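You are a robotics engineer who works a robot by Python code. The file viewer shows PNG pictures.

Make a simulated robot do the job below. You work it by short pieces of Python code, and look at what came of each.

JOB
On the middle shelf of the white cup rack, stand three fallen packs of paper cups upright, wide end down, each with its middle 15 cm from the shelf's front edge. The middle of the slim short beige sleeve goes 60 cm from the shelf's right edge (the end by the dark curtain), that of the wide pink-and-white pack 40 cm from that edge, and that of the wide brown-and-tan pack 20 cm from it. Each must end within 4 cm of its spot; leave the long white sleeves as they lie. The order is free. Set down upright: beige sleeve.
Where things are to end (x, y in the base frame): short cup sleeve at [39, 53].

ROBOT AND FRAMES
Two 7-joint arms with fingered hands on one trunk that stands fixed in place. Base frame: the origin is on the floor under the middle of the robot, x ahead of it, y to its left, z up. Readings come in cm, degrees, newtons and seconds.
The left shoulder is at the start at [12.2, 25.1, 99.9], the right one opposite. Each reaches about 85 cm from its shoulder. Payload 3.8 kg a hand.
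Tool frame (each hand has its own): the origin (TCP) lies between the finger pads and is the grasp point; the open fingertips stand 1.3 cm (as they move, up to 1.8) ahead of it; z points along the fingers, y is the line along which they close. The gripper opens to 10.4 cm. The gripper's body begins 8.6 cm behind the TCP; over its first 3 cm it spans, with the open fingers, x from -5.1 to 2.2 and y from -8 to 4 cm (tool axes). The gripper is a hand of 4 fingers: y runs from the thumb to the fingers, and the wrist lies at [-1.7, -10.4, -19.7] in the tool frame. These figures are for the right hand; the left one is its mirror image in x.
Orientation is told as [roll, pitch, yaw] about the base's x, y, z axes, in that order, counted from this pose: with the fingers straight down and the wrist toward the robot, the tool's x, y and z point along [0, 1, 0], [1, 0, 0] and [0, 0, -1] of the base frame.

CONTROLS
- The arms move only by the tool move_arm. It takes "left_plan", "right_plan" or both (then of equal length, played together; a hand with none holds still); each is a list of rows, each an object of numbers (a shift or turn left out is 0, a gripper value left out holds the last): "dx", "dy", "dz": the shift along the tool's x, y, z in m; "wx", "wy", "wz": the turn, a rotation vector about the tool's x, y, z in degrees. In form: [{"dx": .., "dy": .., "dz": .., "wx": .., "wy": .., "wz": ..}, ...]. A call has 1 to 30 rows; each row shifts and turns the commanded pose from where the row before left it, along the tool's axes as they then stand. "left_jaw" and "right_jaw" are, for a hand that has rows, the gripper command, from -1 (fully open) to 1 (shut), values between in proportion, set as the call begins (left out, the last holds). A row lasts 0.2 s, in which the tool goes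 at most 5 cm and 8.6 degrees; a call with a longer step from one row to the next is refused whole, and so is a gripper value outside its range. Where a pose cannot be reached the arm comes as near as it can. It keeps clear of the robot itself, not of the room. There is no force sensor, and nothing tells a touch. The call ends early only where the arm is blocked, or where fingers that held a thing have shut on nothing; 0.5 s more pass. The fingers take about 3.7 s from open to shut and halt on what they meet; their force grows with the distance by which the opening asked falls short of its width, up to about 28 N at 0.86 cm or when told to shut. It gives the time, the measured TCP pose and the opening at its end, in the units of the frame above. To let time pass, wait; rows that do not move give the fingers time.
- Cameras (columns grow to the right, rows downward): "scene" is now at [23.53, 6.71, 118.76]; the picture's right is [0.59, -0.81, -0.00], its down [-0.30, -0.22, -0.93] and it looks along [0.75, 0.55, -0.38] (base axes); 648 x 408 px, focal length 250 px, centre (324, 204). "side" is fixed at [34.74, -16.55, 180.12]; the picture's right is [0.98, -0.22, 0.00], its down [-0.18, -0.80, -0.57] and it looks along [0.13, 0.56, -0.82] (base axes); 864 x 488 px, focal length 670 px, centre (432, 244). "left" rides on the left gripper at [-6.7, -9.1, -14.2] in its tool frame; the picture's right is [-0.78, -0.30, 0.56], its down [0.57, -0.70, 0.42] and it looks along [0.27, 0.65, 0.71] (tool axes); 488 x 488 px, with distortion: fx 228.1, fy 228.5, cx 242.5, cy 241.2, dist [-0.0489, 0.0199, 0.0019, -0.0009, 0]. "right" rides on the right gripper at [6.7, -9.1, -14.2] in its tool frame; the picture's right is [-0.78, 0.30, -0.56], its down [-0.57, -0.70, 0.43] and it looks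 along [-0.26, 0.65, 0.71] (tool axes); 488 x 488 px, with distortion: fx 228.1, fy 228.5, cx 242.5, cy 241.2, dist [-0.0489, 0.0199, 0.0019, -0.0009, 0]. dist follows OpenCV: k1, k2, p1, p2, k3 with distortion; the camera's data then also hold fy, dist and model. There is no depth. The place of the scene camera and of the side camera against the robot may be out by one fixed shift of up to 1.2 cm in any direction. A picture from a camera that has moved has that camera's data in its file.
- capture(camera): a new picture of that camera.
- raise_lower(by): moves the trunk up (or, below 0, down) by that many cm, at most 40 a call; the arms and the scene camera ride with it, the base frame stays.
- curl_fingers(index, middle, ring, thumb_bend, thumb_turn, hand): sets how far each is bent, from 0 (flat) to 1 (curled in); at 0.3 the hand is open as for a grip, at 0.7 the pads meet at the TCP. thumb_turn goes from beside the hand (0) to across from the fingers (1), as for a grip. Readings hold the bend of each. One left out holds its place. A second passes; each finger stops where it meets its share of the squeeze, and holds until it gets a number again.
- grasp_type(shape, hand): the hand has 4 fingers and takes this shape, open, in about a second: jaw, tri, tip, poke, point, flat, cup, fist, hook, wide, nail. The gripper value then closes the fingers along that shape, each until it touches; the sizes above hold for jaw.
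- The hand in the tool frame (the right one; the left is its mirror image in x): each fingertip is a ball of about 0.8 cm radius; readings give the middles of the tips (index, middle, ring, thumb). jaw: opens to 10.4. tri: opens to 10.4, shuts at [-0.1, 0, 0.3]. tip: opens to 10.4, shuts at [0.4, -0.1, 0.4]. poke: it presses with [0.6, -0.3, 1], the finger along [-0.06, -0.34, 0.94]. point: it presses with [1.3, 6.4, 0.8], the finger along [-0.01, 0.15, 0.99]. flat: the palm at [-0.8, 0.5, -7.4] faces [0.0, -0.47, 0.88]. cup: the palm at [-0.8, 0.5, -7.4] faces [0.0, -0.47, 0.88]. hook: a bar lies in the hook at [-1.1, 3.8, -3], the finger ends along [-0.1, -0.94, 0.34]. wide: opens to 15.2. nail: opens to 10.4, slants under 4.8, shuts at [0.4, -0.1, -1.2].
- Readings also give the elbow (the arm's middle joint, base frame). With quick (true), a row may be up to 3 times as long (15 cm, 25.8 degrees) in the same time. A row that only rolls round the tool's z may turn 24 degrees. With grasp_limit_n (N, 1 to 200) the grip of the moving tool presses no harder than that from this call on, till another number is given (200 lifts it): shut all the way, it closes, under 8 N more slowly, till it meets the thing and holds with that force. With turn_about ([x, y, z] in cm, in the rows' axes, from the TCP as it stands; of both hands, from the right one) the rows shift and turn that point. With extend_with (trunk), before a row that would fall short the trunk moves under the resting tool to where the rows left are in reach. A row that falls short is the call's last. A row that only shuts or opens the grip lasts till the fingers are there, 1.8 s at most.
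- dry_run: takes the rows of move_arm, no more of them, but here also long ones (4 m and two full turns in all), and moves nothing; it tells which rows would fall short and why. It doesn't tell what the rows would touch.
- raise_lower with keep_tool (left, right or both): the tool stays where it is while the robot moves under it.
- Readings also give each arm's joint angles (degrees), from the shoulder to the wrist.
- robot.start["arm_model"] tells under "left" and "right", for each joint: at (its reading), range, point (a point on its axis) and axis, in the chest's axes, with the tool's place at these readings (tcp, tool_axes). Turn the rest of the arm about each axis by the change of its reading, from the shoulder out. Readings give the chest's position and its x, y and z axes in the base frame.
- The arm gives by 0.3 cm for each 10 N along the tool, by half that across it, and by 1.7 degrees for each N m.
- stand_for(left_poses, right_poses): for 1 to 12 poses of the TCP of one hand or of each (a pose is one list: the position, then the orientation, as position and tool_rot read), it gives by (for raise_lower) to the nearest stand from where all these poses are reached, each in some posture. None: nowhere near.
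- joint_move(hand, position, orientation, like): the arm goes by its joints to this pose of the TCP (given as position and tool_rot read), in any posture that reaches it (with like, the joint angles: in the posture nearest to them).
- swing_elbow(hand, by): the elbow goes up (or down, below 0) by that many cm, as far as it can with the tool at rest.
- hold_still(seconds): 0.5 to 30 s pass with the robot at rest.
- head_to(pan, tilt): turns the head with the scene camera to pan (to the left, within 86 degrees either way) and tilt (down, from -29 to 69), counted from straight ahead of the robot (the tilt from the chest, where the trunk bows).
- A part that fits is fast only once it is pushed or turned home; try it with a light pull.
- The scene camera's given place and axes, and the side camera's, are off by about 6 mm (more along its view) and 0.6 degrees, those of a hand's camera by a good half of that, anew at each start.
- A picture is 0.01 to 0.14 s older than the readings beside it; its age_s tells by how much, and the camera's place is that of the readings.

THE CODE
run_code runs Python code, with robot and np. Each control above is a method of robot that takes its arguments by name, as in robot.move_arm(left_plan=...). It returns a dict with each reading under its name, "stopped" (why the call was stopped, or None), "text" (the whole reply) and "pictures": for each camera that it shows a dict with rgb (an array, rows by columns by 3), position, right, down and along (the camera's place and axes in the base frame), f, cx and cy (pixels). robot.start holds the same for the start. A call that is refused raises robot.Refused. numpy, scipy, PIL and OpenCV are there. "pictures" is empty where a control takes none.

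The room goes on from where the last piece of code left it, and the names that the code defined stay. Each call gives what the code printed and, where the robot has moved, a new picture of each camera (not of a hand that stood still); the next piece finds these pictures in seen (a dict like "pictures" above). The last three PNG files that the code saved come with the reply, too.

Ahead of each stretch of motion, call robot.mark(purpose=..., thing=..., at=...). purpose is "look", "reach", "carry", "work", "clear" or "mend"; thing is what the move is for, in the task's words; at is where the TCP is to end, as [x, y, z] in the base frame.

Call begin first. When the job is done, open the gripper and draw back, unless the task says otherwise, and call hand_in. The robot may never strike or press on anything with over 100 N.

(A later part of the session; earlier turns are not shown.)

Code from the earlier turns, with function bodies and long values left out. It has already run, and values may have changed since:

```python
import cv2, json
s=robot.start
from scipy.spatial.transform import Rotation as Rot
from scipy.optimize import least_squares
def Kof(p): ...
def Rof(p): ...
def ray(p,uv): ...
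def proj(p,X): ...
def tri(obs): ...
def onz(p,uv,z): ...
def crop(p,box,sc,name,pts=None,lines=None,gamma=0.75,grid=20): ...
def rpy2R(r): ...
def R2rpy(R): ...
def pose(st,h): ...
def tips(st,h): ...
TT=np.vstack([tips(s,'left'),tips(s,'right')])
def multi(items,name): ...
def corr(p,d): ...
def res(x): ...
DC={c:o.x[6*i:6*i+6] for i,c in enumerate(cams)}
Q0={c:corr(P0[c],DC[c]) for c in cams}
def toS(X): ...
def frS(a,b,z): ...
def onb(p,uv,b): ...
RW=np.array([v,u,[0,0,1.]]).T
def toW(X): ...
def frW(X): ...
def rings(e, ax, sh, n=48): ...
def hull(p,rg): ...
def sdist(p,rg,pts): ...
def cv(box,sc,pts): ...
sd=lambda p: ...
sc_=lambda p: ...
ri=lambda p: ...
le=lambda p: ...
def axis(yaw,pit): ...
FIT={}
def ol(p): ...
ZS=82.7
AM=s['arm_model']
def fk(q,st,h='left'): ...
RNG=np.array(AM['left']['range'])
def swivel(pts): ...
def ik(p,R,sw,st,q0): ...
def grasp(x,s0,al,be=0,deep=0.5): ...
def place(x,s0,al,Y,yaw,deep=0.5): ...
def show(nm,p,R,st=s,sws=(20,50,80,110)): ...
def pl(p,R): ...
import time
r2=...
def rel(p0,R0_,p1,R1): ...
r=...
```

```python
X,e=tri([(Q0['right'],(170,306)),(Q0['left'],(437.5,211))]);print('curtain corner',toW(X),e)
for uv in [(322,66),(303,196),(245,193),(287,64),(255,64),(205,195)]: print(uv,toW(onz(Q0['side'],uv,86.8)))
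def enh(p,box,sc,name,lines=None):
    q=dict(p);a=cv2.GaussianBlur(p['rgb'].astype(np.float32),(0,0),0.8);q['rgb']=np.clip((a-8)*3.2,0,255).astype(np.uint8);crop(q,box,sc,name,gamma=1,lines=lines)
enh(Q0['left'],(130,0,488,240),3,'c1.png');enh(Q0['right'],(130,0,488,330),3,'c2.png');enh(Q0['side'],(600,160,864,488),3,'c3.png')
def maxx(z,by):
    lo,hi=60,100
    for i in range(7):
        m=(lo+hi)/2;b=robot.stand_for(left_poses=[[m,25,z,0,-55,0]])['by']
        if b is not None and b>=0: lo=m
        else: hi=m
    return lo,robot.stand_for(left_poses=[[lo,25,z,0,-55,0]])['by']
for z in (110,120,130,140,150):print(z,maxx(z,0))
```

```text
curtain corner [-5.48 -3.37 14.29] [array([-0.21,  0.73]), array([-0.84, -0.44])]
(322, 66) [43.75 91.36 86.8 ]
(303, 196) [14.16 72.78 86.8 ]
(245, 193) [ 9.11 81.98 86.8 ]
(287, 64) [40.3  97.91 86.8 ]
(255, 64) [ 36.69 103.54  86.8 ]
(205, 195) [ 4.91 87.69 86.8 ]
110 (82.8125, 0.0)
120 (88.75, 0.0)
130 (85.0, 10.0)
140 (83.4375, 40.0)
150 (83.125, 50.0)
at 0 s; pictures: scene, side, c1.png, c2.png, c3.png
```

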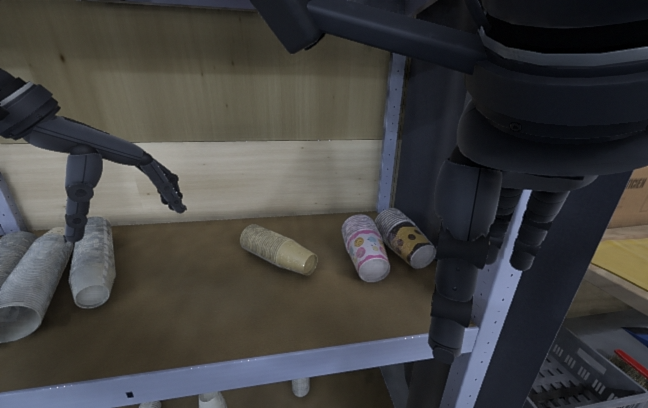

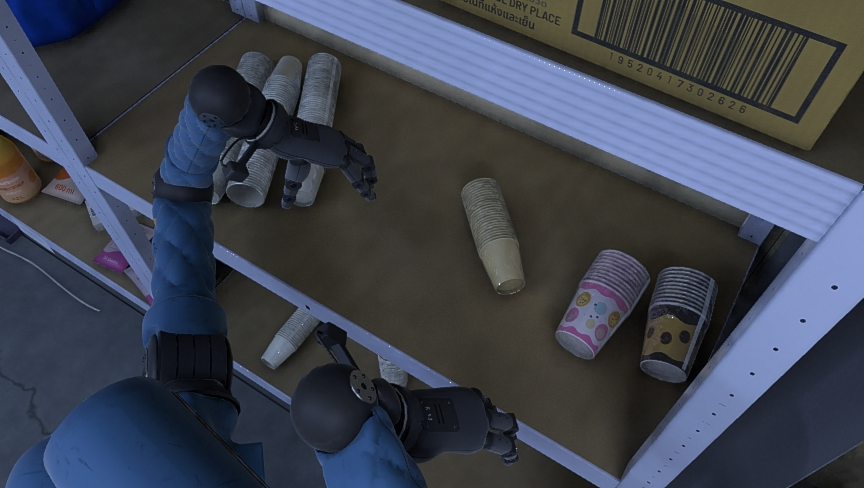

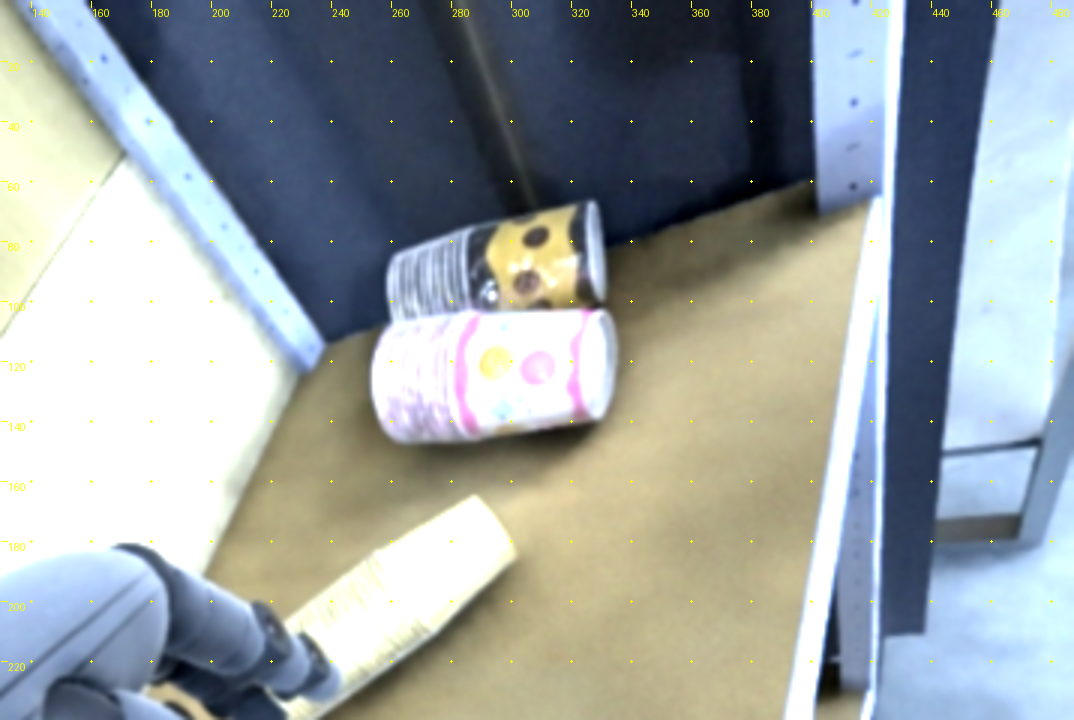

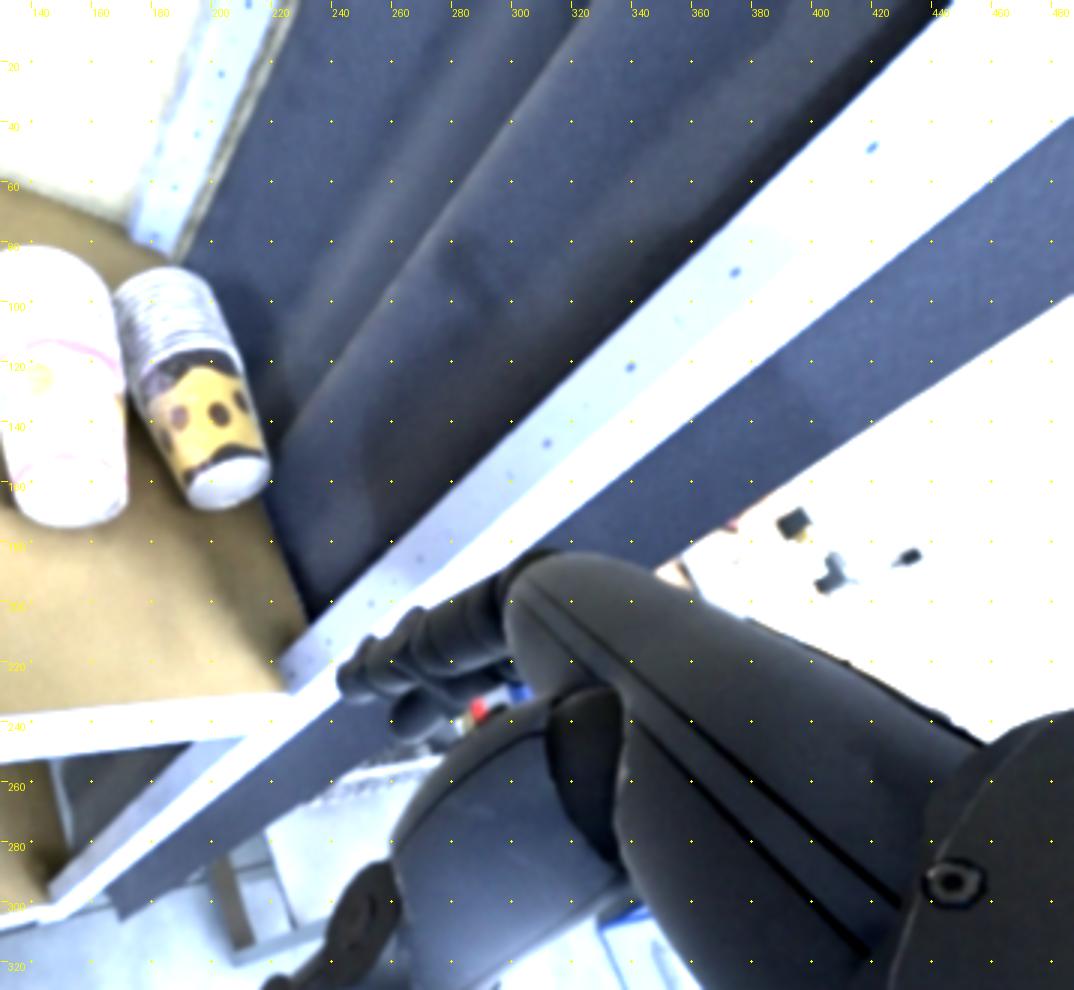

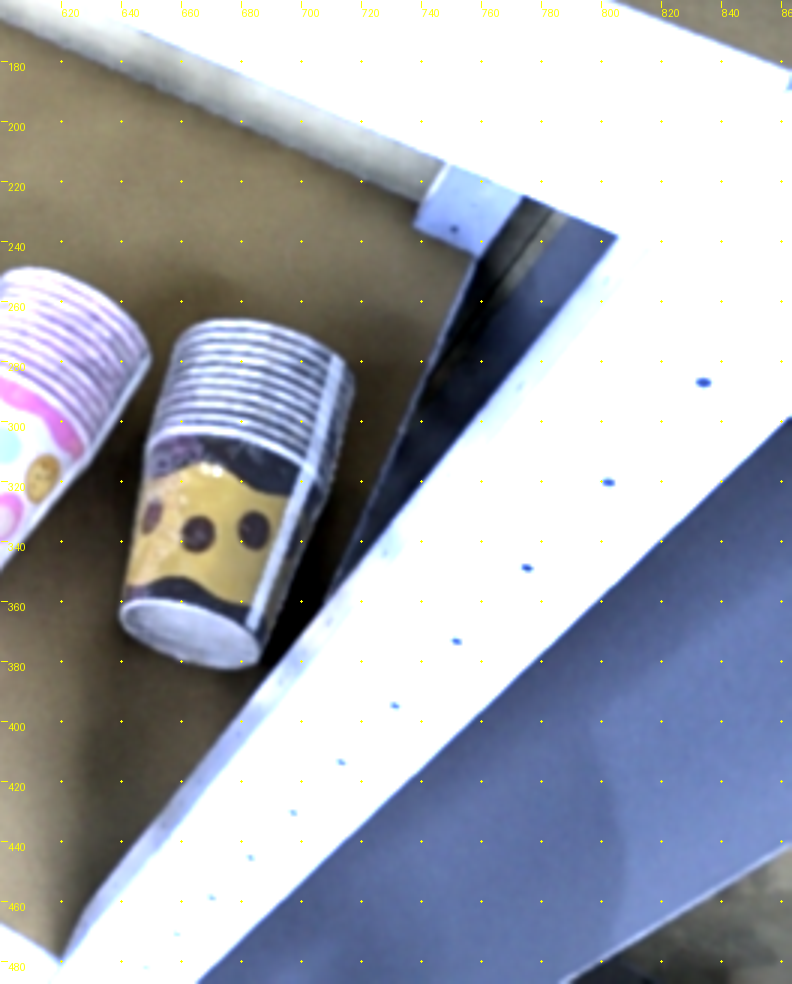

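```python
pL,RL=pose(s,'left');a_,b_,pts_=fk(s['left_joint angles'],s);WR=RL.T@(pts_[5]-a_);print(WR)
def mx(zw):
    R=rpy2R([0,-55,0]);lo,hi=45,85;bb=None
    for i in range(7):
        m=(lo+hi)/2;b=robot.stand_for(left_poses=[pl(np.array([m,25,zw])-R@WR,R)])['by']
        if b is not None: lo=m;bb=b
        else: hi=m
    return lo,bb
for z in list(range(80,175,5)):print(z,mx(z))
for q4 in (2,10,20,30,40):
    pts=fk([60,30,0,q4,0,0,0],s)[2];print(q4,np.linalg.norm(pts[5]-pts[1]))
```

```text
[  1.65 -10.54 -19.61]
80 (75.0, -10.0)
85 (75.625, -10.0)
90 (75.9375, -10.0)
95 (75.625, -10.0)
100 (75.0, -10.0)
105 (73.75, -10.0)
110 (72.1875, -10.0)
115 (70.0, -10.0)
120 (67.8125, 0.0)
125 (65.625, 0.0)
130 (63.75, 10.0)
135 (62.5, 20.0)
140 (61.5625, 30.0)
145 (61.25, 40.0)
150 (60.9375, 50.0)
155 (60.9375, 50.0)
160 (60.9375, 60.0)
165 (60.625, 60.0)
170 (60.3125, 60.0)
2 62.099523772398626
10 62.28645904097141
20 62.0940987089242
30 61.42991786668058
40 60.29900026052917
at 0 s; pictures: scene, side
```

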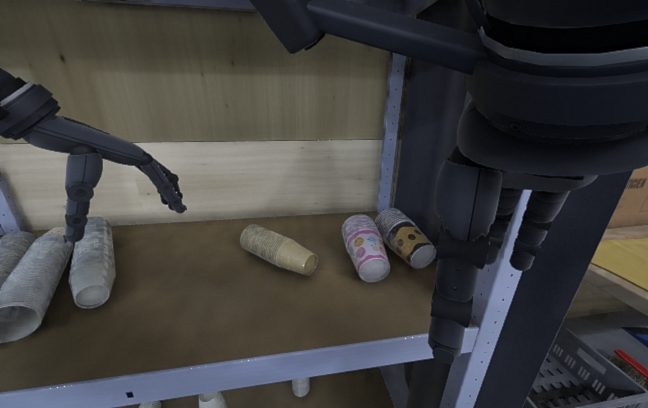

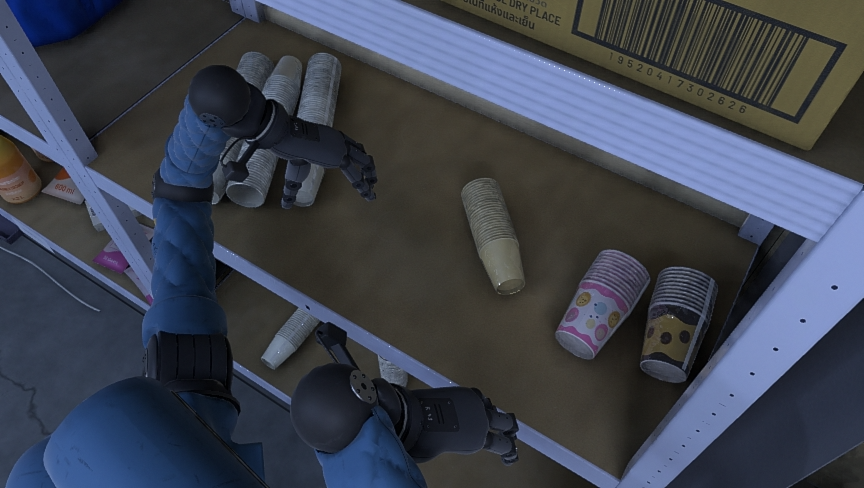

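```python
def trunk(by):
    x=np.interp(by,[-10,0,10,20,30],[16.8,12.25,8.2,5.3,3.4])-1.57;sn=x/38.4;cs=np.sqrt(1-sn*sn)
    return {'chest position':[x,0.05,100.26+by],'chest axes':[[cs,0,-sn],[0,1,0],[sn,0,cs]]}
def seg(a,b,r0,r1,n): 
    t=np.linspace(0,1,n)[:,None];return np.c_[np.array(a)*(1-t)+np.array(b)*t,r0*(1-t)+r1*t]
HAND=np.vstack([seg([1.7,-10.5,-19.6],[1.7,-5,-12.3],4.6,4.0,4),seg([1.2,-4,-11.5],[1.2,2,-8],3.3,3,4),[[-6.7,-9.6,-15,2.3]],[[-4,-8,-14,1.2]]])
def spheres(q,st):
    p,R,pts=fk(q,st)
    A=np.vstack([seg(pts[1],pts[3],6,5.3,9),seg(pts[3],pts[5],5.3,4,9)]);H=np.c_[p+HAND[:,:3]@R.T,HAND[:,3]]
    S=np.vstack([A,H]);S[:,:3]=toW(S[:,:3]);return S
def dbox(P,lo,hi):
    d=np.maximum(np.array(lo)-P,P-np.array(hi));return np.linalg.norm(np.maximum(d,0),axis=1)+np.minimum(d.max(1),0)
def dpack(P,e,a,sh):
    t=(P-e)@a;rr=np.linalg.norm(P-e-np.outer(t,a),axis=1)-np.interp(t,[0,sh[2]],sh[:2]);dt=np.maximum(-t,t-sh[3])
    d=np.c_[rr,dt];return np.linalg.norm(np.maximum(d,0),axis=1)+np.minimum(d.max(1),0)
TY=dict(beige=60,pink=40,brown=20)
def lying(k): x=FIT[k];return (toW(x[:3]),RW.T@axis(x[3],x[4]),x[5:9])
def standing(k): x=FIT[k];return (np.array([15,TY[k],ZS+x[8]]),np.array([0,0,-1.]),x[5:9])
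def un(a): a=np.array(a,float);return a/np.linalg.norm(a)
WH={'w1':(np.array([13.7,73,86.8]),un([30,18.4,0]),(3.1,4.2,8,35.5)),'w2':(np.array([9,82,86.8]),un([31,16,0]),(4.3,4.3,8,35.5)),'w3':(np.array([5,87.7,86.8]),un([31.7,16,0]),(3.1,4.2,8,35.5))}
def clear(S,packs):
    P=S[:,:3];r=S[:,3]
    d={'shelf':dbox(P,[-.5,-1,77],[54,200,ZS]),'top':dbox(P,[-.5,-1,141],[54,200,150]),'post':dbox(P,[-.5,-.5,0],[3.2,4.7,200]),'postL':dbox(P,[-.5,115.5,0],[3.2,125,200]),'curt':dbox(P,[-6,-10,0],[60,-2,200])}
    for k,o in {**WH,**packs}.items(): d[k]=dpack(P,*o)
    return {k:round(float((x-r).min()),1) for k,x in d.items()}
OB={'beige':{'pink':lying('pink'),'brown':lying('brown')},'pink':{'beige':standing('beige'),'brown':lying('brown')},'brown':{'beige':standing('beige'),'pink':standing('pink')}}
def scan(nm,p,R,st,ob,sws=(10,30,50,70,90)):
    q=np.array([50,30,0,90,30,-60,10.]);out=[]
    for sw in sws:
        q2,e=ik(p,R,sw,st,q)
        if e>.1: out.append('   unreach    ');continue
        q=q2;m=np.minimum(q-RNG[:,0],RNG[:,1]-q);c=clear(spheres(q,st),ob);k=min(c,key=c.get)
        out.append(f'j{m.argmin()+1}:{m.min():3.0f} {k[:5]:5s}{c[k]:5.1f}')
    print(f'{nm:24s} q4={q[3]:3.0f}|','|'.join(out))
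for by in (10,15):
  st=trunk(by);print('BY',by)
  for k,s0,Y in [('beige',10,60),('pink',5,40),('brown',5,20)]:
    for al in (55,75):
        for be in (0,15): scan(f'{k} pick {al} {be}',*grasp(FIT[k],s0,al,be),st,OB[k])
        for yaw in (-45,-65,-85): scan(f'   place {al} yaw{yaw}',*place(FIT[k],s0,al,Y,yaw),st,OB[k])
```

```text
BY 10
beige pick 55 0          q4=101| j6: 27 shelf  1.7|j6: 25 shelf  0.6|j6: 27 shelf  4.2|j6: 32 shelf  7.4|j6: 40 shelf  7.4
beige pick 55 15         q4=108| j4: 36 shelf  2.2|j4: 36 shelf  1.0|j4: 36 shelf  2.2|j4: 36 shelf  6.5|j4: 36 shelf  6.5
   place 55 yaw-45       q4=146| j4: -2 w1     6.8|j4: -2 w1     6.8|j4: -2 w1     6.8|j4: -2 w1     6.8|j1: -2 w1     6.8
   place 55 yaw-65       q4=138| j4:  6 w1     6.0|j4:  6 w1     6.0|j4:  6 w1     6.0|j4:  6 w1     6.0|j1: -5 w1     6.0
   place 55 yaw-85       q4=125| j4: 19 shelf  6.1|j4: 19 w1     6.1|j4: 19 w1     6.1|j1: 19 w1     6.1|j1: -5 w1     6.1
beige pick 75 0          q4= 96| j6: 21 shelf  0.9|j6: 25 shelf  1.6|j6: 33 shelf  6.0|j6: 43 shelf  8.2|j4: 48 shelf  8.2
beige pick 75 15         q4=105| j6: 36 shelf  1.3|j4: 39 shelf  1.0|j4: 39 shelf  3.5|j4: 39 w2     8.1|j4: 39 shelf  8.4
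   place 75 yaw-45       q4=143| j4:  1 w1     4.8|j4:  1 w1     4.8|j4:  1 w1     4.8|j4:  1 w1     4.8|j7:  0 w1     4.8
   place 75 yaw-65       q4=133| j4: 11 w1     3.4|j4: 11 w1     3.4|j4: 11 w1     3.4|j4: 11 w1     3.4|j1:  2 w1     3.4
   place 75 yaw-85       q4=119| j4: 25 w1     2.9|j4: 25 w1     2.9|j4: 25 w1     2.9|j1: 22 w1     2.9|j1:  3 w1     2.9
pink pick 55 0           q4= 90| j2: 31 shelf  3.2|j2: 45 shelf  1.8|j6: 52 shelf  5.3|j4: 54 beige  3.4|j4: 54 beige  2.7
pink pick 55 15          q4= 94| j2: 34 shelf  2.1|j2: 48 shelf  0.8|j4: 50 shelf  3.2|j4: 50 beige  3.3|j4: 50 beige  2.3
   place 55 yaw-45       q4=134| j4: 10 shelf  7.5|j4: 10 shelf  3.6|j6:  8 shelf  2.1|j6:  8 beige  7.9|j7:  4 beige  7.8
   place 55 yaw-65       q4=136| j4:  8 shelf  6.7|j4:  8 shelf  4.8|j4:  8 shelf  3.8|j4:  8 beige  6.7|j4:  8 beige  6.7
   place 55 yaw-85       q4=130| j4: 14 beige  4.3|j4: 14 beige  4.3|j4: 14 beige  4.3|j4: 14 beige  4.3|j4: 14 beige  4.3
pink pick 75 0           q4= 76| j6: 31 shelf  4.1|j6: 38 shelf  5.1|j6: 47 beige  5.3|j6: 58 beige  3.4|j3: 58 beige  3.5
pink pick 75 15          q4= 82| j2: 37 shelf  2.3|j2: 49 shelf  2.5|j2: 61 beige  4.0|j4: 62 beige  2.1|j3: 60 beige  1.6
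   place 75 yaw-45       q4=135| j4:  9 beige  7.3|j4:  9 shelf  6.9|j4:  9 shelf  3.4|j7:  9 shelf  6.3|j7: -9 beige  7.3
   place 75 yaw-65       q4=135| j4:  9 beige  5.9|j4:  9 beige  5.9|j4:  9 beige  5.9|j4:  9 beige  5.9|j7: -2 beige  5.9
   place 75 yaw-85       q4=127| j4: 17 beige  2.6|j4: 17 beige  2.6|j4: 17 beige  2.6|j4: 17 beige  2.6|j7:  5 beige  2.6
brown pick 55 0          q4= 45| j2: 21 curt   3.0|j2: 27 curt   3.0|j2: 33 curt   3.0|j2: 37 curt   3.0|j2: 38 curt   3.0
brown pick 55 15         q4= 59| j2: 24 curt   4.8|j2: 33 curt   4.8|j2: 40 curt   4.8|j2: 45 pink   3.7|j2: 47 pink   3.6
   place 55 yaw-45       q4=100| j6: 22 shelf  7.4|j6: 13 shelf  3.0|j6:  7 shelf  4.8|j6:  7 beige  6.1|j7:  2 beige  5.8
   place 55 yaw-65       q4=109| j2: 28 shelf  5.9|j6: 27 shelf  1.5|j6: 25 shelf  3.7|j6: 27 beige  3.5|j7: 13 beige  2.9
   place 55 yaw-85       q4=110| j2: 33 pink   3.9|j4: 34 shelf  0.8|j4: 34 shelf  3.6|j4: 34 beige  3.9|j7: 27 beige  3.3
brown pick 75 0          q4= 90|    unreach    |   unreach    |   unreach    |   unreach    |   unreach    
brown pick 75 15         q4= 46| j2: 27 pink   5.0|j2: 35 pink   3.5|j2: 40 pink   2.4|j4: 44 pink   2.1|j4: 44 pink   2.9
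   place 75 yaw-45       q4=102| j2: 24 pink   6.9|j6: 28 shelf  3.4|j6: 19 shelf  2.0|j7:  4 beige  5.9|j7:-12 beige  5.2
   place 75 yaw-65       q4=111| j2: 29 pink   5.5|j4: 33 shelf  2.8|j7: 27 shelf  1.1|j7: 10 beige  4.7|j7: -7 beige  2.8
   place 75 yaw-85       q4=110| j2: 33 pink   2.3|j4: 34 shelf  1.7|j4: 34 shelf  1.2|j7: 21 pink   2.3|j7: -1 pink   2.3
BY 15
beige pick 55 0          q4= 94| j6: 36 shelf  5.6|j6: 34 shelf  5.0|j6: 35 shelf  7.4|j6: 39 shelf  7.4|j6: 45 shelf  7.4
beige pick 55 15         q4=101| j2: 36 shelf  5.2|j4: 43 shelf  4.9|j4: 43 shelf  6.4|j4: 43 shelf  6.5|j4: 43 shelf  6.5
   place 55 yaw-45       q4=140| j4:  4 w1     6.8|j4:  4 w1     6.8|j4:  4 w1     6.8|j4:  4 w1     6.8|j4:  4 w1     6.8
   place 55 yaw-65       q4=133| j4: 11 w1     6.0|j4: 11 w1     6.0|j4: 11 w1     6.0|j4: 11 w1     6.0|j1:  1 w1     6.0
   place 55 yaw-85       q4=121| j4: 23 w1     6.1|j4: 23 w1     6.1|j4: 23 w1     6.1|j1: 22 w1     6.1|j1:  1 w1     6.1
beige pick 75 0          q4= 90| j6: 30 shelf  5.3|j6: 34 shelf  5.8|j6: 40 shelf  8.2|j6: 49 shelf  8.2|j4: 54 shelf  8.2
beige pick 75 15         q4= 99| j2: 40 shelf  4.9|j4: 45 shelf  5.1|j4: 45 shelf  7.4|j4: 45 shelf  8.4|j4: 45 shelf  8.4
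   place 75 yaw-45       q4=136| j4:  8 w1     4.8|j4:  8 w1     4.8|j4:  8 w1     4.8|j4:  8 w1     4.8|j7: -5 w1     4.8
   place 75 yaw-65       q4=127| j4: 17 w1     3.4|j4: 17 w1     3.4|j4: 17 w1     3.4|j4: 17 w1     3.4|j7: -2 w1     3.4
   place 75 yaw-85       q4=113| j4: 31 w1     2.9|j4: 31 w1     2.9|j4: 31 w1     2.9|j1: 25 w1     2.9|j5:  0 w1     2.9
pink pick 55 0           q4= 83| j2: 31 brown  7.0|j2: 43 shelf  6.3|j2: 54 brown  7.0|j4: 61 beige  5.8|j3: 58 beige  5.2
pink pick 55 15          q4= 86| j2: 33 shelf  5.4|j2: 46 shelf  5.2|j2: 57 shelf  5.4|j4: 58 beige  5.2|j4: 58 beige  4.0
   place 55 yaw-45       q4=128| j4: 16 beige  7.9|j4: 16 shelf  7.6|j4: 16 shelf  6.4|j6: 14 beige  7.9|j7:  1 beige  7.9
   place 55 yaw-65       q4=130| j4: 14 beige  6.7|j4: 14 beige  6.7|j4: 14 beige  6.7|j4: 14 beige  6.7|j4: 14 beige  6.7
   place 55 yaw-85       q4=125| j4: 19 beige  4.3|j4: 19 beige  4.3|j4: 19 beige  4.3|j4: 19 beige  4.3|j4: 19 beige  4.3
pink pick 75 0           q4= 69| j2: 33 brown  6.7|j2: 44 brown  6.7|j2: 53 brown  6.7|j2: 60 beige  5.7|j3: 59 beige  6.1
pink pick 75 15          q4= 74| j2: 36 shelf  6.7|j2: 47 shelf  7.1|j2: 58 beige  5.8|j2: 65 beige  4.0|j3: 61 beige  3.6
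   place 75 yaw-45       q4=127| j4: 17 beige  7.3|j4: 17 beige  7.3|j4: 17 beige  7.3|j7:  4 beige  7.3|j7:-13 beige  7.3
   place 75 yaw-65       q4=127| j4: 17 beige  5.9|j4: 17 beige  5.9|j4: 17 beige  5.9|j7: 13 beige  5.9|j7: -6 beige  5.9
   place 75 yaw-85       q4=120| j4: 24 beige  2.6|j4: 24 beige  2.6|j4: 24 beige  2.6|j4: 24 beige  2.6|j7: -3 beige  2.6
brown pick 55 0          q4= 25| j2: 19 curt   3.0|j2: 23 curt   3.0|j4: 23 curt   3.0|j4: 23 curt   3.0|j4: 23 curt   3.0
brown pick 55 15         q4= 45| j2: 23 curt   4.8|j2: 30 curt   4.8|j2: 36 curt   4.8|j2: 39 curt   4.8|j2: 40 curt   4.8
   place 55 yaw-45       q4= 94| j2: 23 pink   7.6|j6: 20 shelf  7.1|j6: 14 pink   7.6|j6: 13 pink   7.6|j7: -1 pink   7.6
   place 55 yaw-65       q4=103| j2: 28 pink   6.5|j6: 36 shelf  5.7|j6: 33 pink   6.5|j7: 26 beige  5.8|j7: 10 beige  5.3
   place 55 yaw-85       q4=104| j2: 32 pink   3.9|j4: 40 pink   3.9|j4: 40 pink   3.9|j4: 40 pink   3.9|j7: 24 pink   3.9
brown pick 75 0          q4= 90|    unreach    |   unreach    |   unreach    |   unreach    |   unreach    
brown pick 75 15         q4= 27| j4: 25 curt   5.4|j4: 25 curt   5.4|j4: 25 curt   5.4|j4: 25 curt   5.4|j4: 25 curt   5.4
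   place 75 yaw-45       q4= 94| j2: 24 pink   6.9|j7: 25 shelf  6.9|j7: 13 shelf  6.4|j7: -1 pink   6.9|j7:-16 pink   6.9
   place 75 yaw-65       q4=103| j2: 29 pink   5.5|j7: 38 pink   5.5|j7: 22 shelf  5.4|j7:  6 pink   5.5|j7:-11 beige  4.8
   place 75 yaw-85       q4=102| j2: 32 pink   2.3|j4: 42 pink   2.3|j7: 40 pink   2.3|j7: 15 pink   2.3|j7: -7 pink   2.3
at 0 s; pictures: none, as the robot has not moved
```

```python
def rep(r):
    global cur
    cur=r
    p,R=pose(r,'left');q=r['left_joint angles']
    print('t',r['time'],'stopped',r['stopped'],'| TCP W',toW(p),'rpy',r['left_tool_rot'],'width',r['left_width'],'\n q',q,'elbow W',toW(r['left_elbow']),'sw',round(swivel(fk(q,r)[2])),'chest',r['chest position'],'\n bend',r['left_bend'],'tips',r['left_fingertips'])
robot.mark(purpose='reach',thing='slim short beige sleeve',at=[float(a) for a in s['left_position']])
r=robot.raise_lower(by=15,keep_tool='left');rep(r);print(r['text'])
```

```text
t 2.9 stopped None | TCP W [  6.42  58.45 104.61] rpy [0.0, 0.3, -0.1] width 10.35 
 q [-23.5, 65.6, 68.4, 133.7, 82.7, -95.4, 20.7] elbow W [ -9.65  87.81 105.26] sw 53 chest [5.12, 0.16, 115.3] 
 bend [0.3, 0.3, 0.3, 0.3, 0.98] tips [[-1.24, 5.87, 0.28], [1.04, 6.08, 0.45], [3.48, 5.96, 0.0], [-0.01, -6.02, 0.03]]
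time: 2.9
left_position: [34.3, 46.38, 104.61]
left_tool_rot: [0.0, 0.3, -0.1]
left_width: 10.35
left_shape: jaw
left_bend: [0.3, 0.3, 0.3, 0.3, 0.98]
left_fingertips: [[-1.24, 5.87, 0.28], [1.04, 6.08, 0.45], [3.48, 5.96, 0.0], [-0.01, -6.02, 0.03]]
left_joint angles: [-23.5, 65.6, 68.4, 133.7, 82.7, -95.4, 20.7]
left_elbow: [2.15, 55.71, 105.26]
right_position: [42.62, 6.88, 122.25]
right_tool_rot: [-0.1, 0.0, 0.0]
right_width: 10.37
right_shape: jaw
right_bend: [0.3, 0.3, 0.3, 0.3, 0.98]
right_fingertips: [[1.17, 5.9, 0.33], [-1.08, 5.96, 0.41], [-3.49, 6.02, -0.04], [0.0, -6.0, 0.13]]
right_joint angles: [130.9, 2.6, -75.1, 91.5, -93.2, 104.8, -92.0]
right_elbow: [33.27, -23.65, 133.76]
trunk travel left (down, up): [-30.4, 45.2]
chest position: [5.12, 0.16, 115.3]
chest axes: [[0.9918, -0.0002, -0.1282], [0.0, 1.0, -0.0017], [0.1282, 0.0017, 0.9918]]
head pan, tilt: [36.4, 21.9]
at 3 s; pictures: scene, right, side
```

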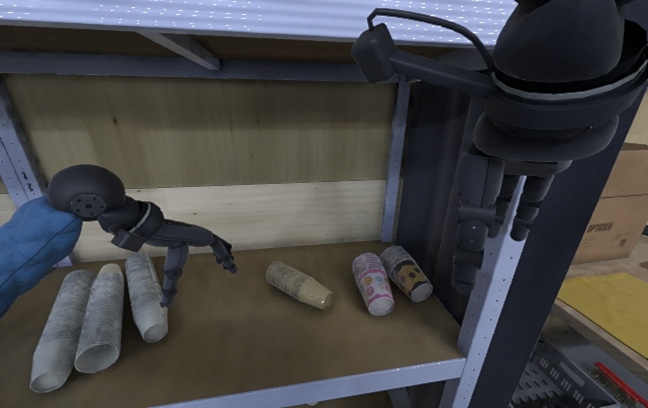

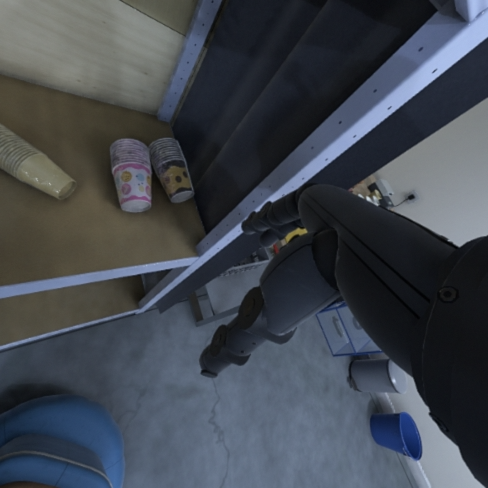

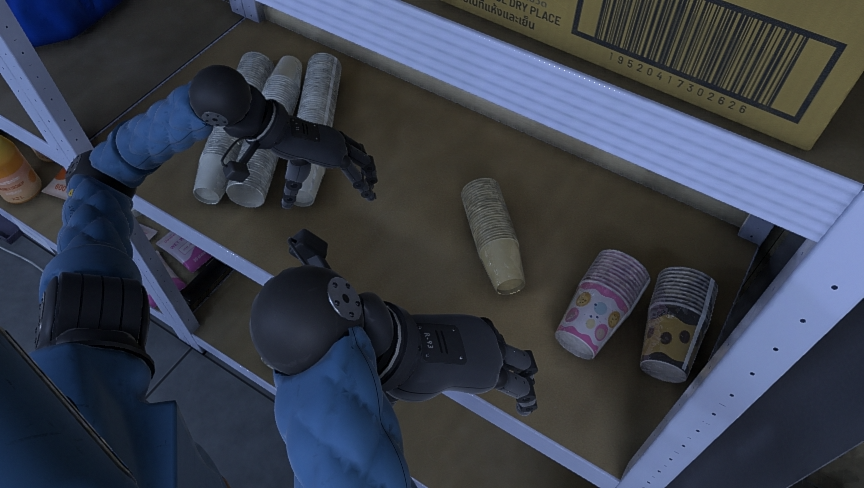

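```python
from scipy.interpolate import BSpline
def path(way,vmax=3.0,wmax=6.0,nmin=4):
    # Bezier through control poses, eased; returns list of poses
    Ps=[w[0] for w in way];Rs=[Rot.from_matrix(w[1]) for w in way]
    def ev(t):
        P=list(Ps);Q=list(Rs)
        while len(P)>1:
            P=[P[i]*(1-t)+P[i+1]*t for i in range(len(P)-1)]
            Q=[Q[i]*Rot.from_rotvec((Q[i].inv()*Q[i+1]).as_rotvec()*t) for i in range(len(Q)-1)]
        return P[0],Q[0]
    ts=np.linspace(0,1,81);E=[ev(t) for t in ts]
    c=np.r_[0,np.cumsum([max(np.linalg.norm(E[i+1][0]-E[i][0])/vmax,np.degrees((E[i][1].inv()*E[i+1][1]).magnitude())/wmax)+1e-9 for i in range(80)])]
    n=max(nmin,int(np.ceil(c[-1]+2)));w=np.minimum(1,np.minimum(np.arange(1,n+1),np.arange(n,0,-1))/3);f=np.cumsum(w)/w.sum()
    return [(a,b.as_matrix()) for a,b in [ev(np.interp(x*c[-1],c,ts)) for x in f]]
def rows(p0,ps):
    out=[]
    for p in ps: out.append(rel(*p0,*p));p0=p
    return out
def sim(ps,st,ob,q=None,verbose=True):
    q=np.array(st['left_joint angles'] if q is None else q,float);worst={};jm=99
    for p,R in ps:
        for it in range(8):
            a,b,_=fk(q,st);e=np.r_[p-a,Rot.from_matrix(R@b.T).as_rotvec()*30];J=np.zeros((6,7))
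            for i in range(7):
                d=q.copy();d[i]+=.1;a2,b2,_=fk(d,st);J[:,i]=np.r_[a2-a,Rot.from_matrix(b2@b.T).as_rotvec()*30]/.1
            q=q+(0.4 if it<4 else 1)*J.T@np.linalg.solve(J@J.T+1e-4*np.eye(6),e)
        for k,x in clear(spheres(q,st),ob).items():worst[k]=min(worst.get(k,99),x)
        jm=min(jm,np.minimum(q-RNG[:,0],RNG[:,1]-q).min())
    pts=fk(q,st)[2]
    if verbose:print('sim n',len(ps),'q',np.round(q),'sw',round(swivel(pts)),'E',toW(pts[3]),'jm',round(jm),{k:x for k,x in worst.items() if x<10})
    return q
UP=np.array([0,0,1.])
CMD=pose(cur,'left')
G=grasp(FIT['beige'],10,70,5,0.3)
PG=(G[0]+UP*7,G[1])
ps=path([CMD,(G[0]+UP*17,G[1]),PG])
allob={k:lying(k) for k in FIT}
q=sim(ps,cur,allob)
print(robot.dry_run(left_plan=rows(CMD,ps+[G]))['text'])
q=sim(path([PG,G]),cur,OB['beige'],q)
for yaw in (-60,-70,-80):
    PL=place(FIT['beige'],10,70,60,yaw,0.3)
    ps2=path([G,(G[0]+UP*14,G[1]),(PL[0]+UP*9,PL[1]),(PL[0]+UP*3,PL[1])]);sim(ps2,cur,OB['beige'],q)
    print(np.degrees(Rot.from_matrix(G[1].T@PL[1]).magnitude()))
    print(robot.dry_run(left_plan=rows(CMD,ps[::3]+[G]+ps2[::2]+[PL]))['text'])
```

```text
sim n 13 q [-55. 119.  44.  98.  52. -48.  51.] sw 114 E [  2.65  70.6  121.5 ] jm 11 {'beige': 8.3}
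every row is in reach
left fingertips at the last pose, as now bent (base frame): [[66.8, 44.8, 86.3], [66.9, 47.0, 87.0], [66.8, 49.1, 88.2], [54.9, 46.0, 85.8]]
sim n 5 q [-65. 121.  44.  95.  41. -43.  61.] sw 118 E [  3.48  68.78 118.79] jm 1 {'shelf': 8.4}
sim n 22 q [-36.  31.  47. 135.  22. -38. 107.] sw 58 E [-27.07  87.81  94.4 ] jm 3 {'shelf': 9.4, 'w1': 6.6}
109.77528800912691
every row is in reach
left fingertips at the last pose, as now bent (base frame): [[41.7, 58.8, 94.8], [41.1, 59.1, 92.6], [40.0, 59.4, 90.5], [38.1, 47.5, 93.7]]
sim n 21 q [-40.  34.  51. 129.  47. -30.  87.] sw 63 E [-26.41  89.26  96.33] jm 3 {'shelf': 9.4, 'w1': 6.4}
105.01583616629468
every row is in reach
left fingertips at the last pose, as now bent (base frame): [[42.6, 58.3, 94.8], [42.1, 58.7, 92.6], [41.0, 59.2, 90.5], [37.1, 47.8, 93.7]]
sim n 20 q [-43.  38.  54. 122.  79. -26.  58.] sw 68 E [-24.83  90.55  98.51] jm 3 {'shelf': 9.4, 'w1': 6.4, 'w2': 8.5}
100.79022918685061
every row is in reach
left fingertips at the last pose, as now bent (base frame): [[43.4, 57.7, 94.8], [42.9, 58.1, 92.6], [42.0, 58.8, 90.5], [36.2, 48.2, 93.7]]
at 3 s; pictures: scene, side
```

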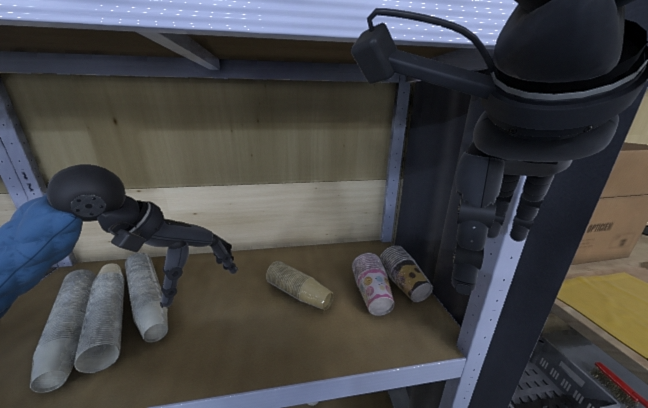

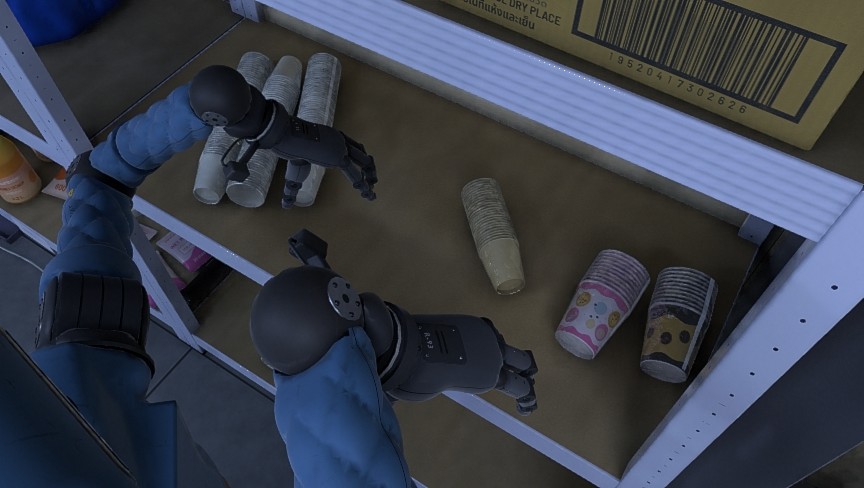

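```python
GP=dict(beige=(10,70,5),pink=(5,65,5),brown=(5,58,12));YAW=dict(beige=-72,pink=-65,brown=-65)
def gr(k): s0,al,be=GP[k];return grasp(FIT[k],s0,al,be,0.3)
def plc(k): s0,al,be=GP[k];return place(FIT[k],s0,al,TY[k],YAW[k],0.3)
def off(P,d): return (P[0]+d,P[1])
for sw0 in (35,50):
    qg,e=ik(*PG,sw0,cur,[50,50,0,100,40,-70,10]);print('START',sw0,qg,e)
    q0=np.array(cur['left_joint angles'])
    print([np.round(toW(fk(q0+(qg-q0)*t,cur)[0])).tolist() for t in np.linspace(0,1,9)])
    q=qg;prev=None
    for k in ('beige','pink','brown'):
        G=gr(k);PL=plc(k);print(k)
        if prev is not None:
            back=off(prev,-prev[1][:,2]*9+UP*5)
            q=sim(path([prev,back]),cur,OB[pk],q)
            q=sim(path([back,off(back,UP*8),off(G,UP*22),off(G,UP*7)]),cur,OB[k],q)
        q=sim(path([off(G,UP*7),G]),cur,OB[k],q)
        q=sim(path([G,off(G,UP*14),off(PL,UP*9),PL]),cur,OB[k],q);prev=PL;pk=k
```

```text
START 35 [ 41.01  37.88  -6.67  98.25  20.54 -85.57  -1.07] 6.754503862807935e-14
[[6.0, 58.0, 105.0], [10.0, 59.0, 103.0], [13.0, 58.0, 101.0], [16.0, 57.0, 98.0], [18.0, 55.0, 96.0], [21.0, 52.0, 94.0], [22.0, 48.0, 93.0], [24.0, 44.0, 92.0], [25.0, 39.0, 93.0]]
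beige
sim n 5 q [ 34.  36.  -7.  95.  17. -76.   0.] sw 37 E [-4.76 65.98 92.94] jm 30 {'shelf': 5.8}
sim n 21 q [ 12.   1.  71. 125.  55. -79.  32.] sw -5 E [-23.24  62.5   83.11] jm 17 {'shelf': 5.6, 'w1': 3.8, 'w2': 8.1}
pink
sim n 6 q [  9.  15.  83. 128.  66. -92.  43.] sw 0 E [-19.36  70.13  84.79] jm 16 {'shelf': 9.2, 'w1': 4.0, 'w2': 8.0}
sim n 26 q [ 57.  29. -29.  83.  40. -66. -35.] sw 40 E [-1.15 56.12 98.6 ] jm 13 {'shelf': 6.0, 'beige': 4.1}
sim n 5 q [ 51.  28. -29.  79.  39. -57. -37.] sw 41 E [-2.73 56.95 95.99] jm 50 {'shelf': 8.2, 'beige': 8.1, 'brown': 7.7}
sim n 26 q [ 14.  -9.  29. 130.   5. -62.  59.] sw -13 E [-26.43  55.82  83.57] jm 13 {'shelf': 4.9, 'beige': 6.0, 'brown': 8.3}
brown
sim n 7 q [ 18.   0.  38. 147.  15. -88.  61.] sw -6 E [-21.    58.62  83.83] jm -3 {'beige': 1.7}
sim n 25 q [ 71.  11. -38.  50.  18. -45. -20.] sw 39 E [ -4.15  44.92 102.97] jm -3 {'shelf': 5.2, 'post': 9.1, 'curt': 4.6, 'beige': 2.2, 'pink': 7.4}
sim n 5 q [ 67.   9. -39.  42.  15. -35. -18.] sw 38 E [ -5.54  44.49 101.09] jm 32 {'shelf': 6.9, 'post': 9.1, 'curt': 4.6, 'pink': 7.4}
sim n 24 q [ 31. -13.   5. 104. -30. -62.  81.] sw -15 E [-22.17  46.94  87.61] jm 10 {'shelf': 7.9, 'post': 9.1, 'curt': 4.6, 'pink': 6.1}
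START 50 [ 44.37  48.51 -19.29  98.25  28.62 -80.68   9.66] 2.4918373483909565e-14
[[6.0, 58.0, 105.0], [9.0, 58.0, 103.0], [12.0, 56.0, 101.0], [15.0, 55.0, 99.0], [18.0, 52.0, 97.0], [20.0, 49.0, 95.0], [22.0, 46.0, 93.0], [23.0, 43.0, 93.0], [25.0, 39.0, 93.0]]
beige
sim n 5 q [ 37.  47. -20.  95.  24. -72.  12.] sw 52 E [-2.23 69.28 96.78] jm 35 {'shelf': 8.4}
sim n 21 q [ -5.   8.  61. 125.  60. -62.  43.] sw 17 E [-26.61  71.64  83.96] jm 17 {'shelf': 8.6, 'w1': 3.8, 'w2': 8.1}
pink
sim n 6 q [-11.  18.  78. 128.  74. -73.  50.] sw 22 E [-25.09  78.16  86.69] jm 16 {'w1': 4.0, 'w2': 8.0}
sim n 26 q [ 63.  36. -42.  83.  47. -60. -28.] sw 53 E [  0.92  58.2  101.67] jm 13 {'beige': 4.1}
sim n 5 q [ 57.  35. -43.  79.  44. -51. -29.] sw 54 E [-0.42 58.68 98.96] jm 56 {'shelf': 8.3, 'beige': 6.1, 'brown': 7.7}
sim n 26 q [  7.   6.  19. 130.   2. -61.  79.] sw 7 E [-23.17  64.21  83.14] jm 13 {'shelf': 5.6, 'beige': 5.2, 'brown': 8.3}
brown
sim n 7 q [  7.  15.  32. 147.  17. -82.  80.] sw 13 E [-19.38  68.28  84.4 ] jm -3 {'beige': 1.7}
sim n 25 q [ 74.  14. -50.  50.  24. -43. -13.] sw 51 E [ -2.83  45.78 104.5 ] jm -3 {'shelf': 5.2, 'post': 9.1, 'curt': 4.6, 'beige': 2.2, 'pink': 7.5}
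sim n 5 q [ 70.  12. -51.  42.  20. -34. -11.] sw 51 E [ -4.4   45.07 102.29] jm 35 {'shelf': 6.9, 'post': 9.1, 'curt': 4.6, 'pink': 6.9}
sim n 24 q [ 31.  -1.  -6. 104. -26. -68.  93.] sw 2 E [-17.44  51.14  86.93] jm 22 {'shelf': 7.1, 'post': 9.1, 'curt': 4.6, 'pink': 6.1}
at 3 s; pictures: none, as the robot has not moved
```

```python
G=gr('beige');PG=off(G,UP*10)
qg,e=ik(*PG,52,cur,[50,50,0,100,40,-70,10])
fl=lambda a:[round(float(x),2) for x in a]
robot.mark(purpose='reach',thing='slim short beige sleeve',at=fl(G[0]))
r=robot.joint_move(hand='left',position=fl(PG[0]),orientation=fl(R2rpy(PG[1])),like=fl(qg));rep(r);CMD=PG;print(toW(PG[0]),R2rpy(PG[1]),qg)
```

```text
t 7.1 stopped None | TCP W [24.85 39.45 95.96] rpy [19.8, -5.0, -0.6] width 10.35 
 q [48.8, 51.1, -21.3, 99.8, 32.1, -83.8, 11.0] elbow W [  0.41  68.65 101.1 ] sw 52 chest [5.11, 0.13, 115.29] 
 bend [0.3, 0.3, 0.3, 0.3, 0.98] tips [[-1.24, 5.87, 0.28], [1.04, 6.08, 0.45], [3.48, 5.96, 0.0], [-0.01, -6.02, 0.03]]
[24.92 39.44 96.04] [20.2  -5.   -0.75] [ 49.46  50.99 -22.38  98.7   32.03 -83.1   10.77]
at 7 s; pictures: scene, left, side
```

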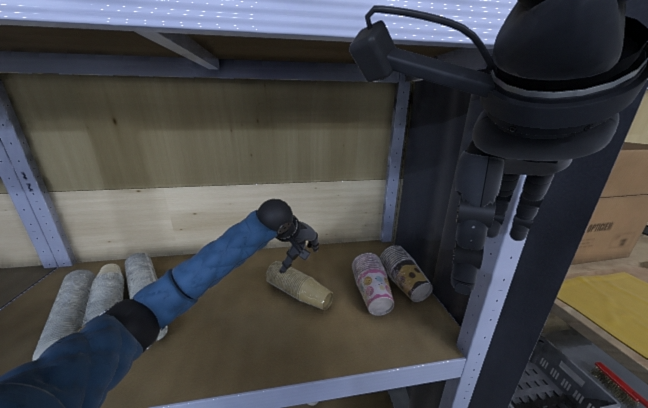

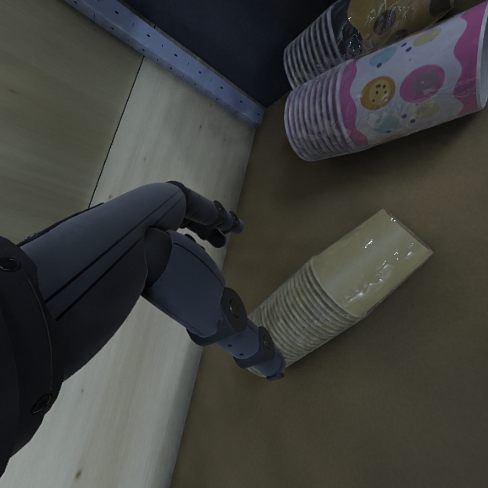

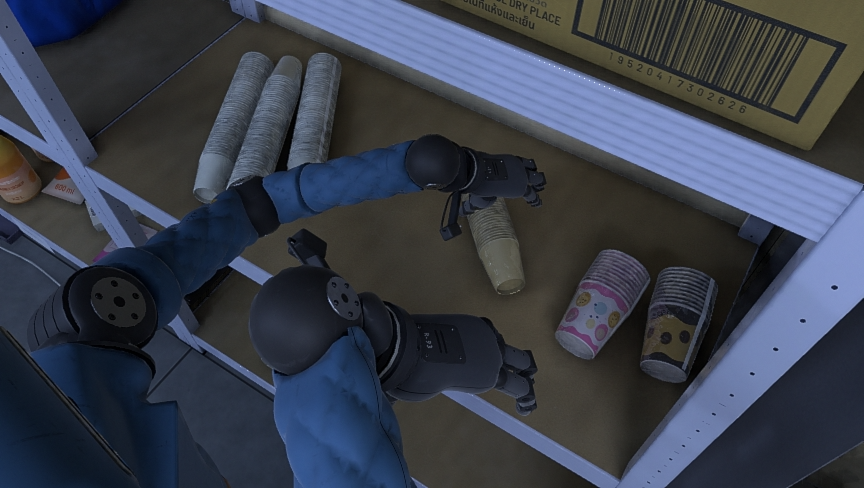

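```python
Q1={c:corr(seen[c],DC[c]) for c in seen};print(list(seen))
crop(Q1['left'],(60,0,488,440),3,'c1.png',lines=ol(Q1['left']),pts=proj(Q1['left'],tips(cur,'left')))
crop(Q1['side'],(400,100,600,320),4,'c2.png',lines=ol(Q1['side']),pts=proj(Q1['side'],tips(cur,'left')))
crop(Q1['scene'],(220,190,460,340),4,'c3.png',lines=ol(Q1['scene']),pts=proj(Q1['scene'],tips(cur,'left')))
```

```text
['scene', 'right', 'left', 'side']
at 7 s; pictures: c1.png, c2.png, c3.png
```

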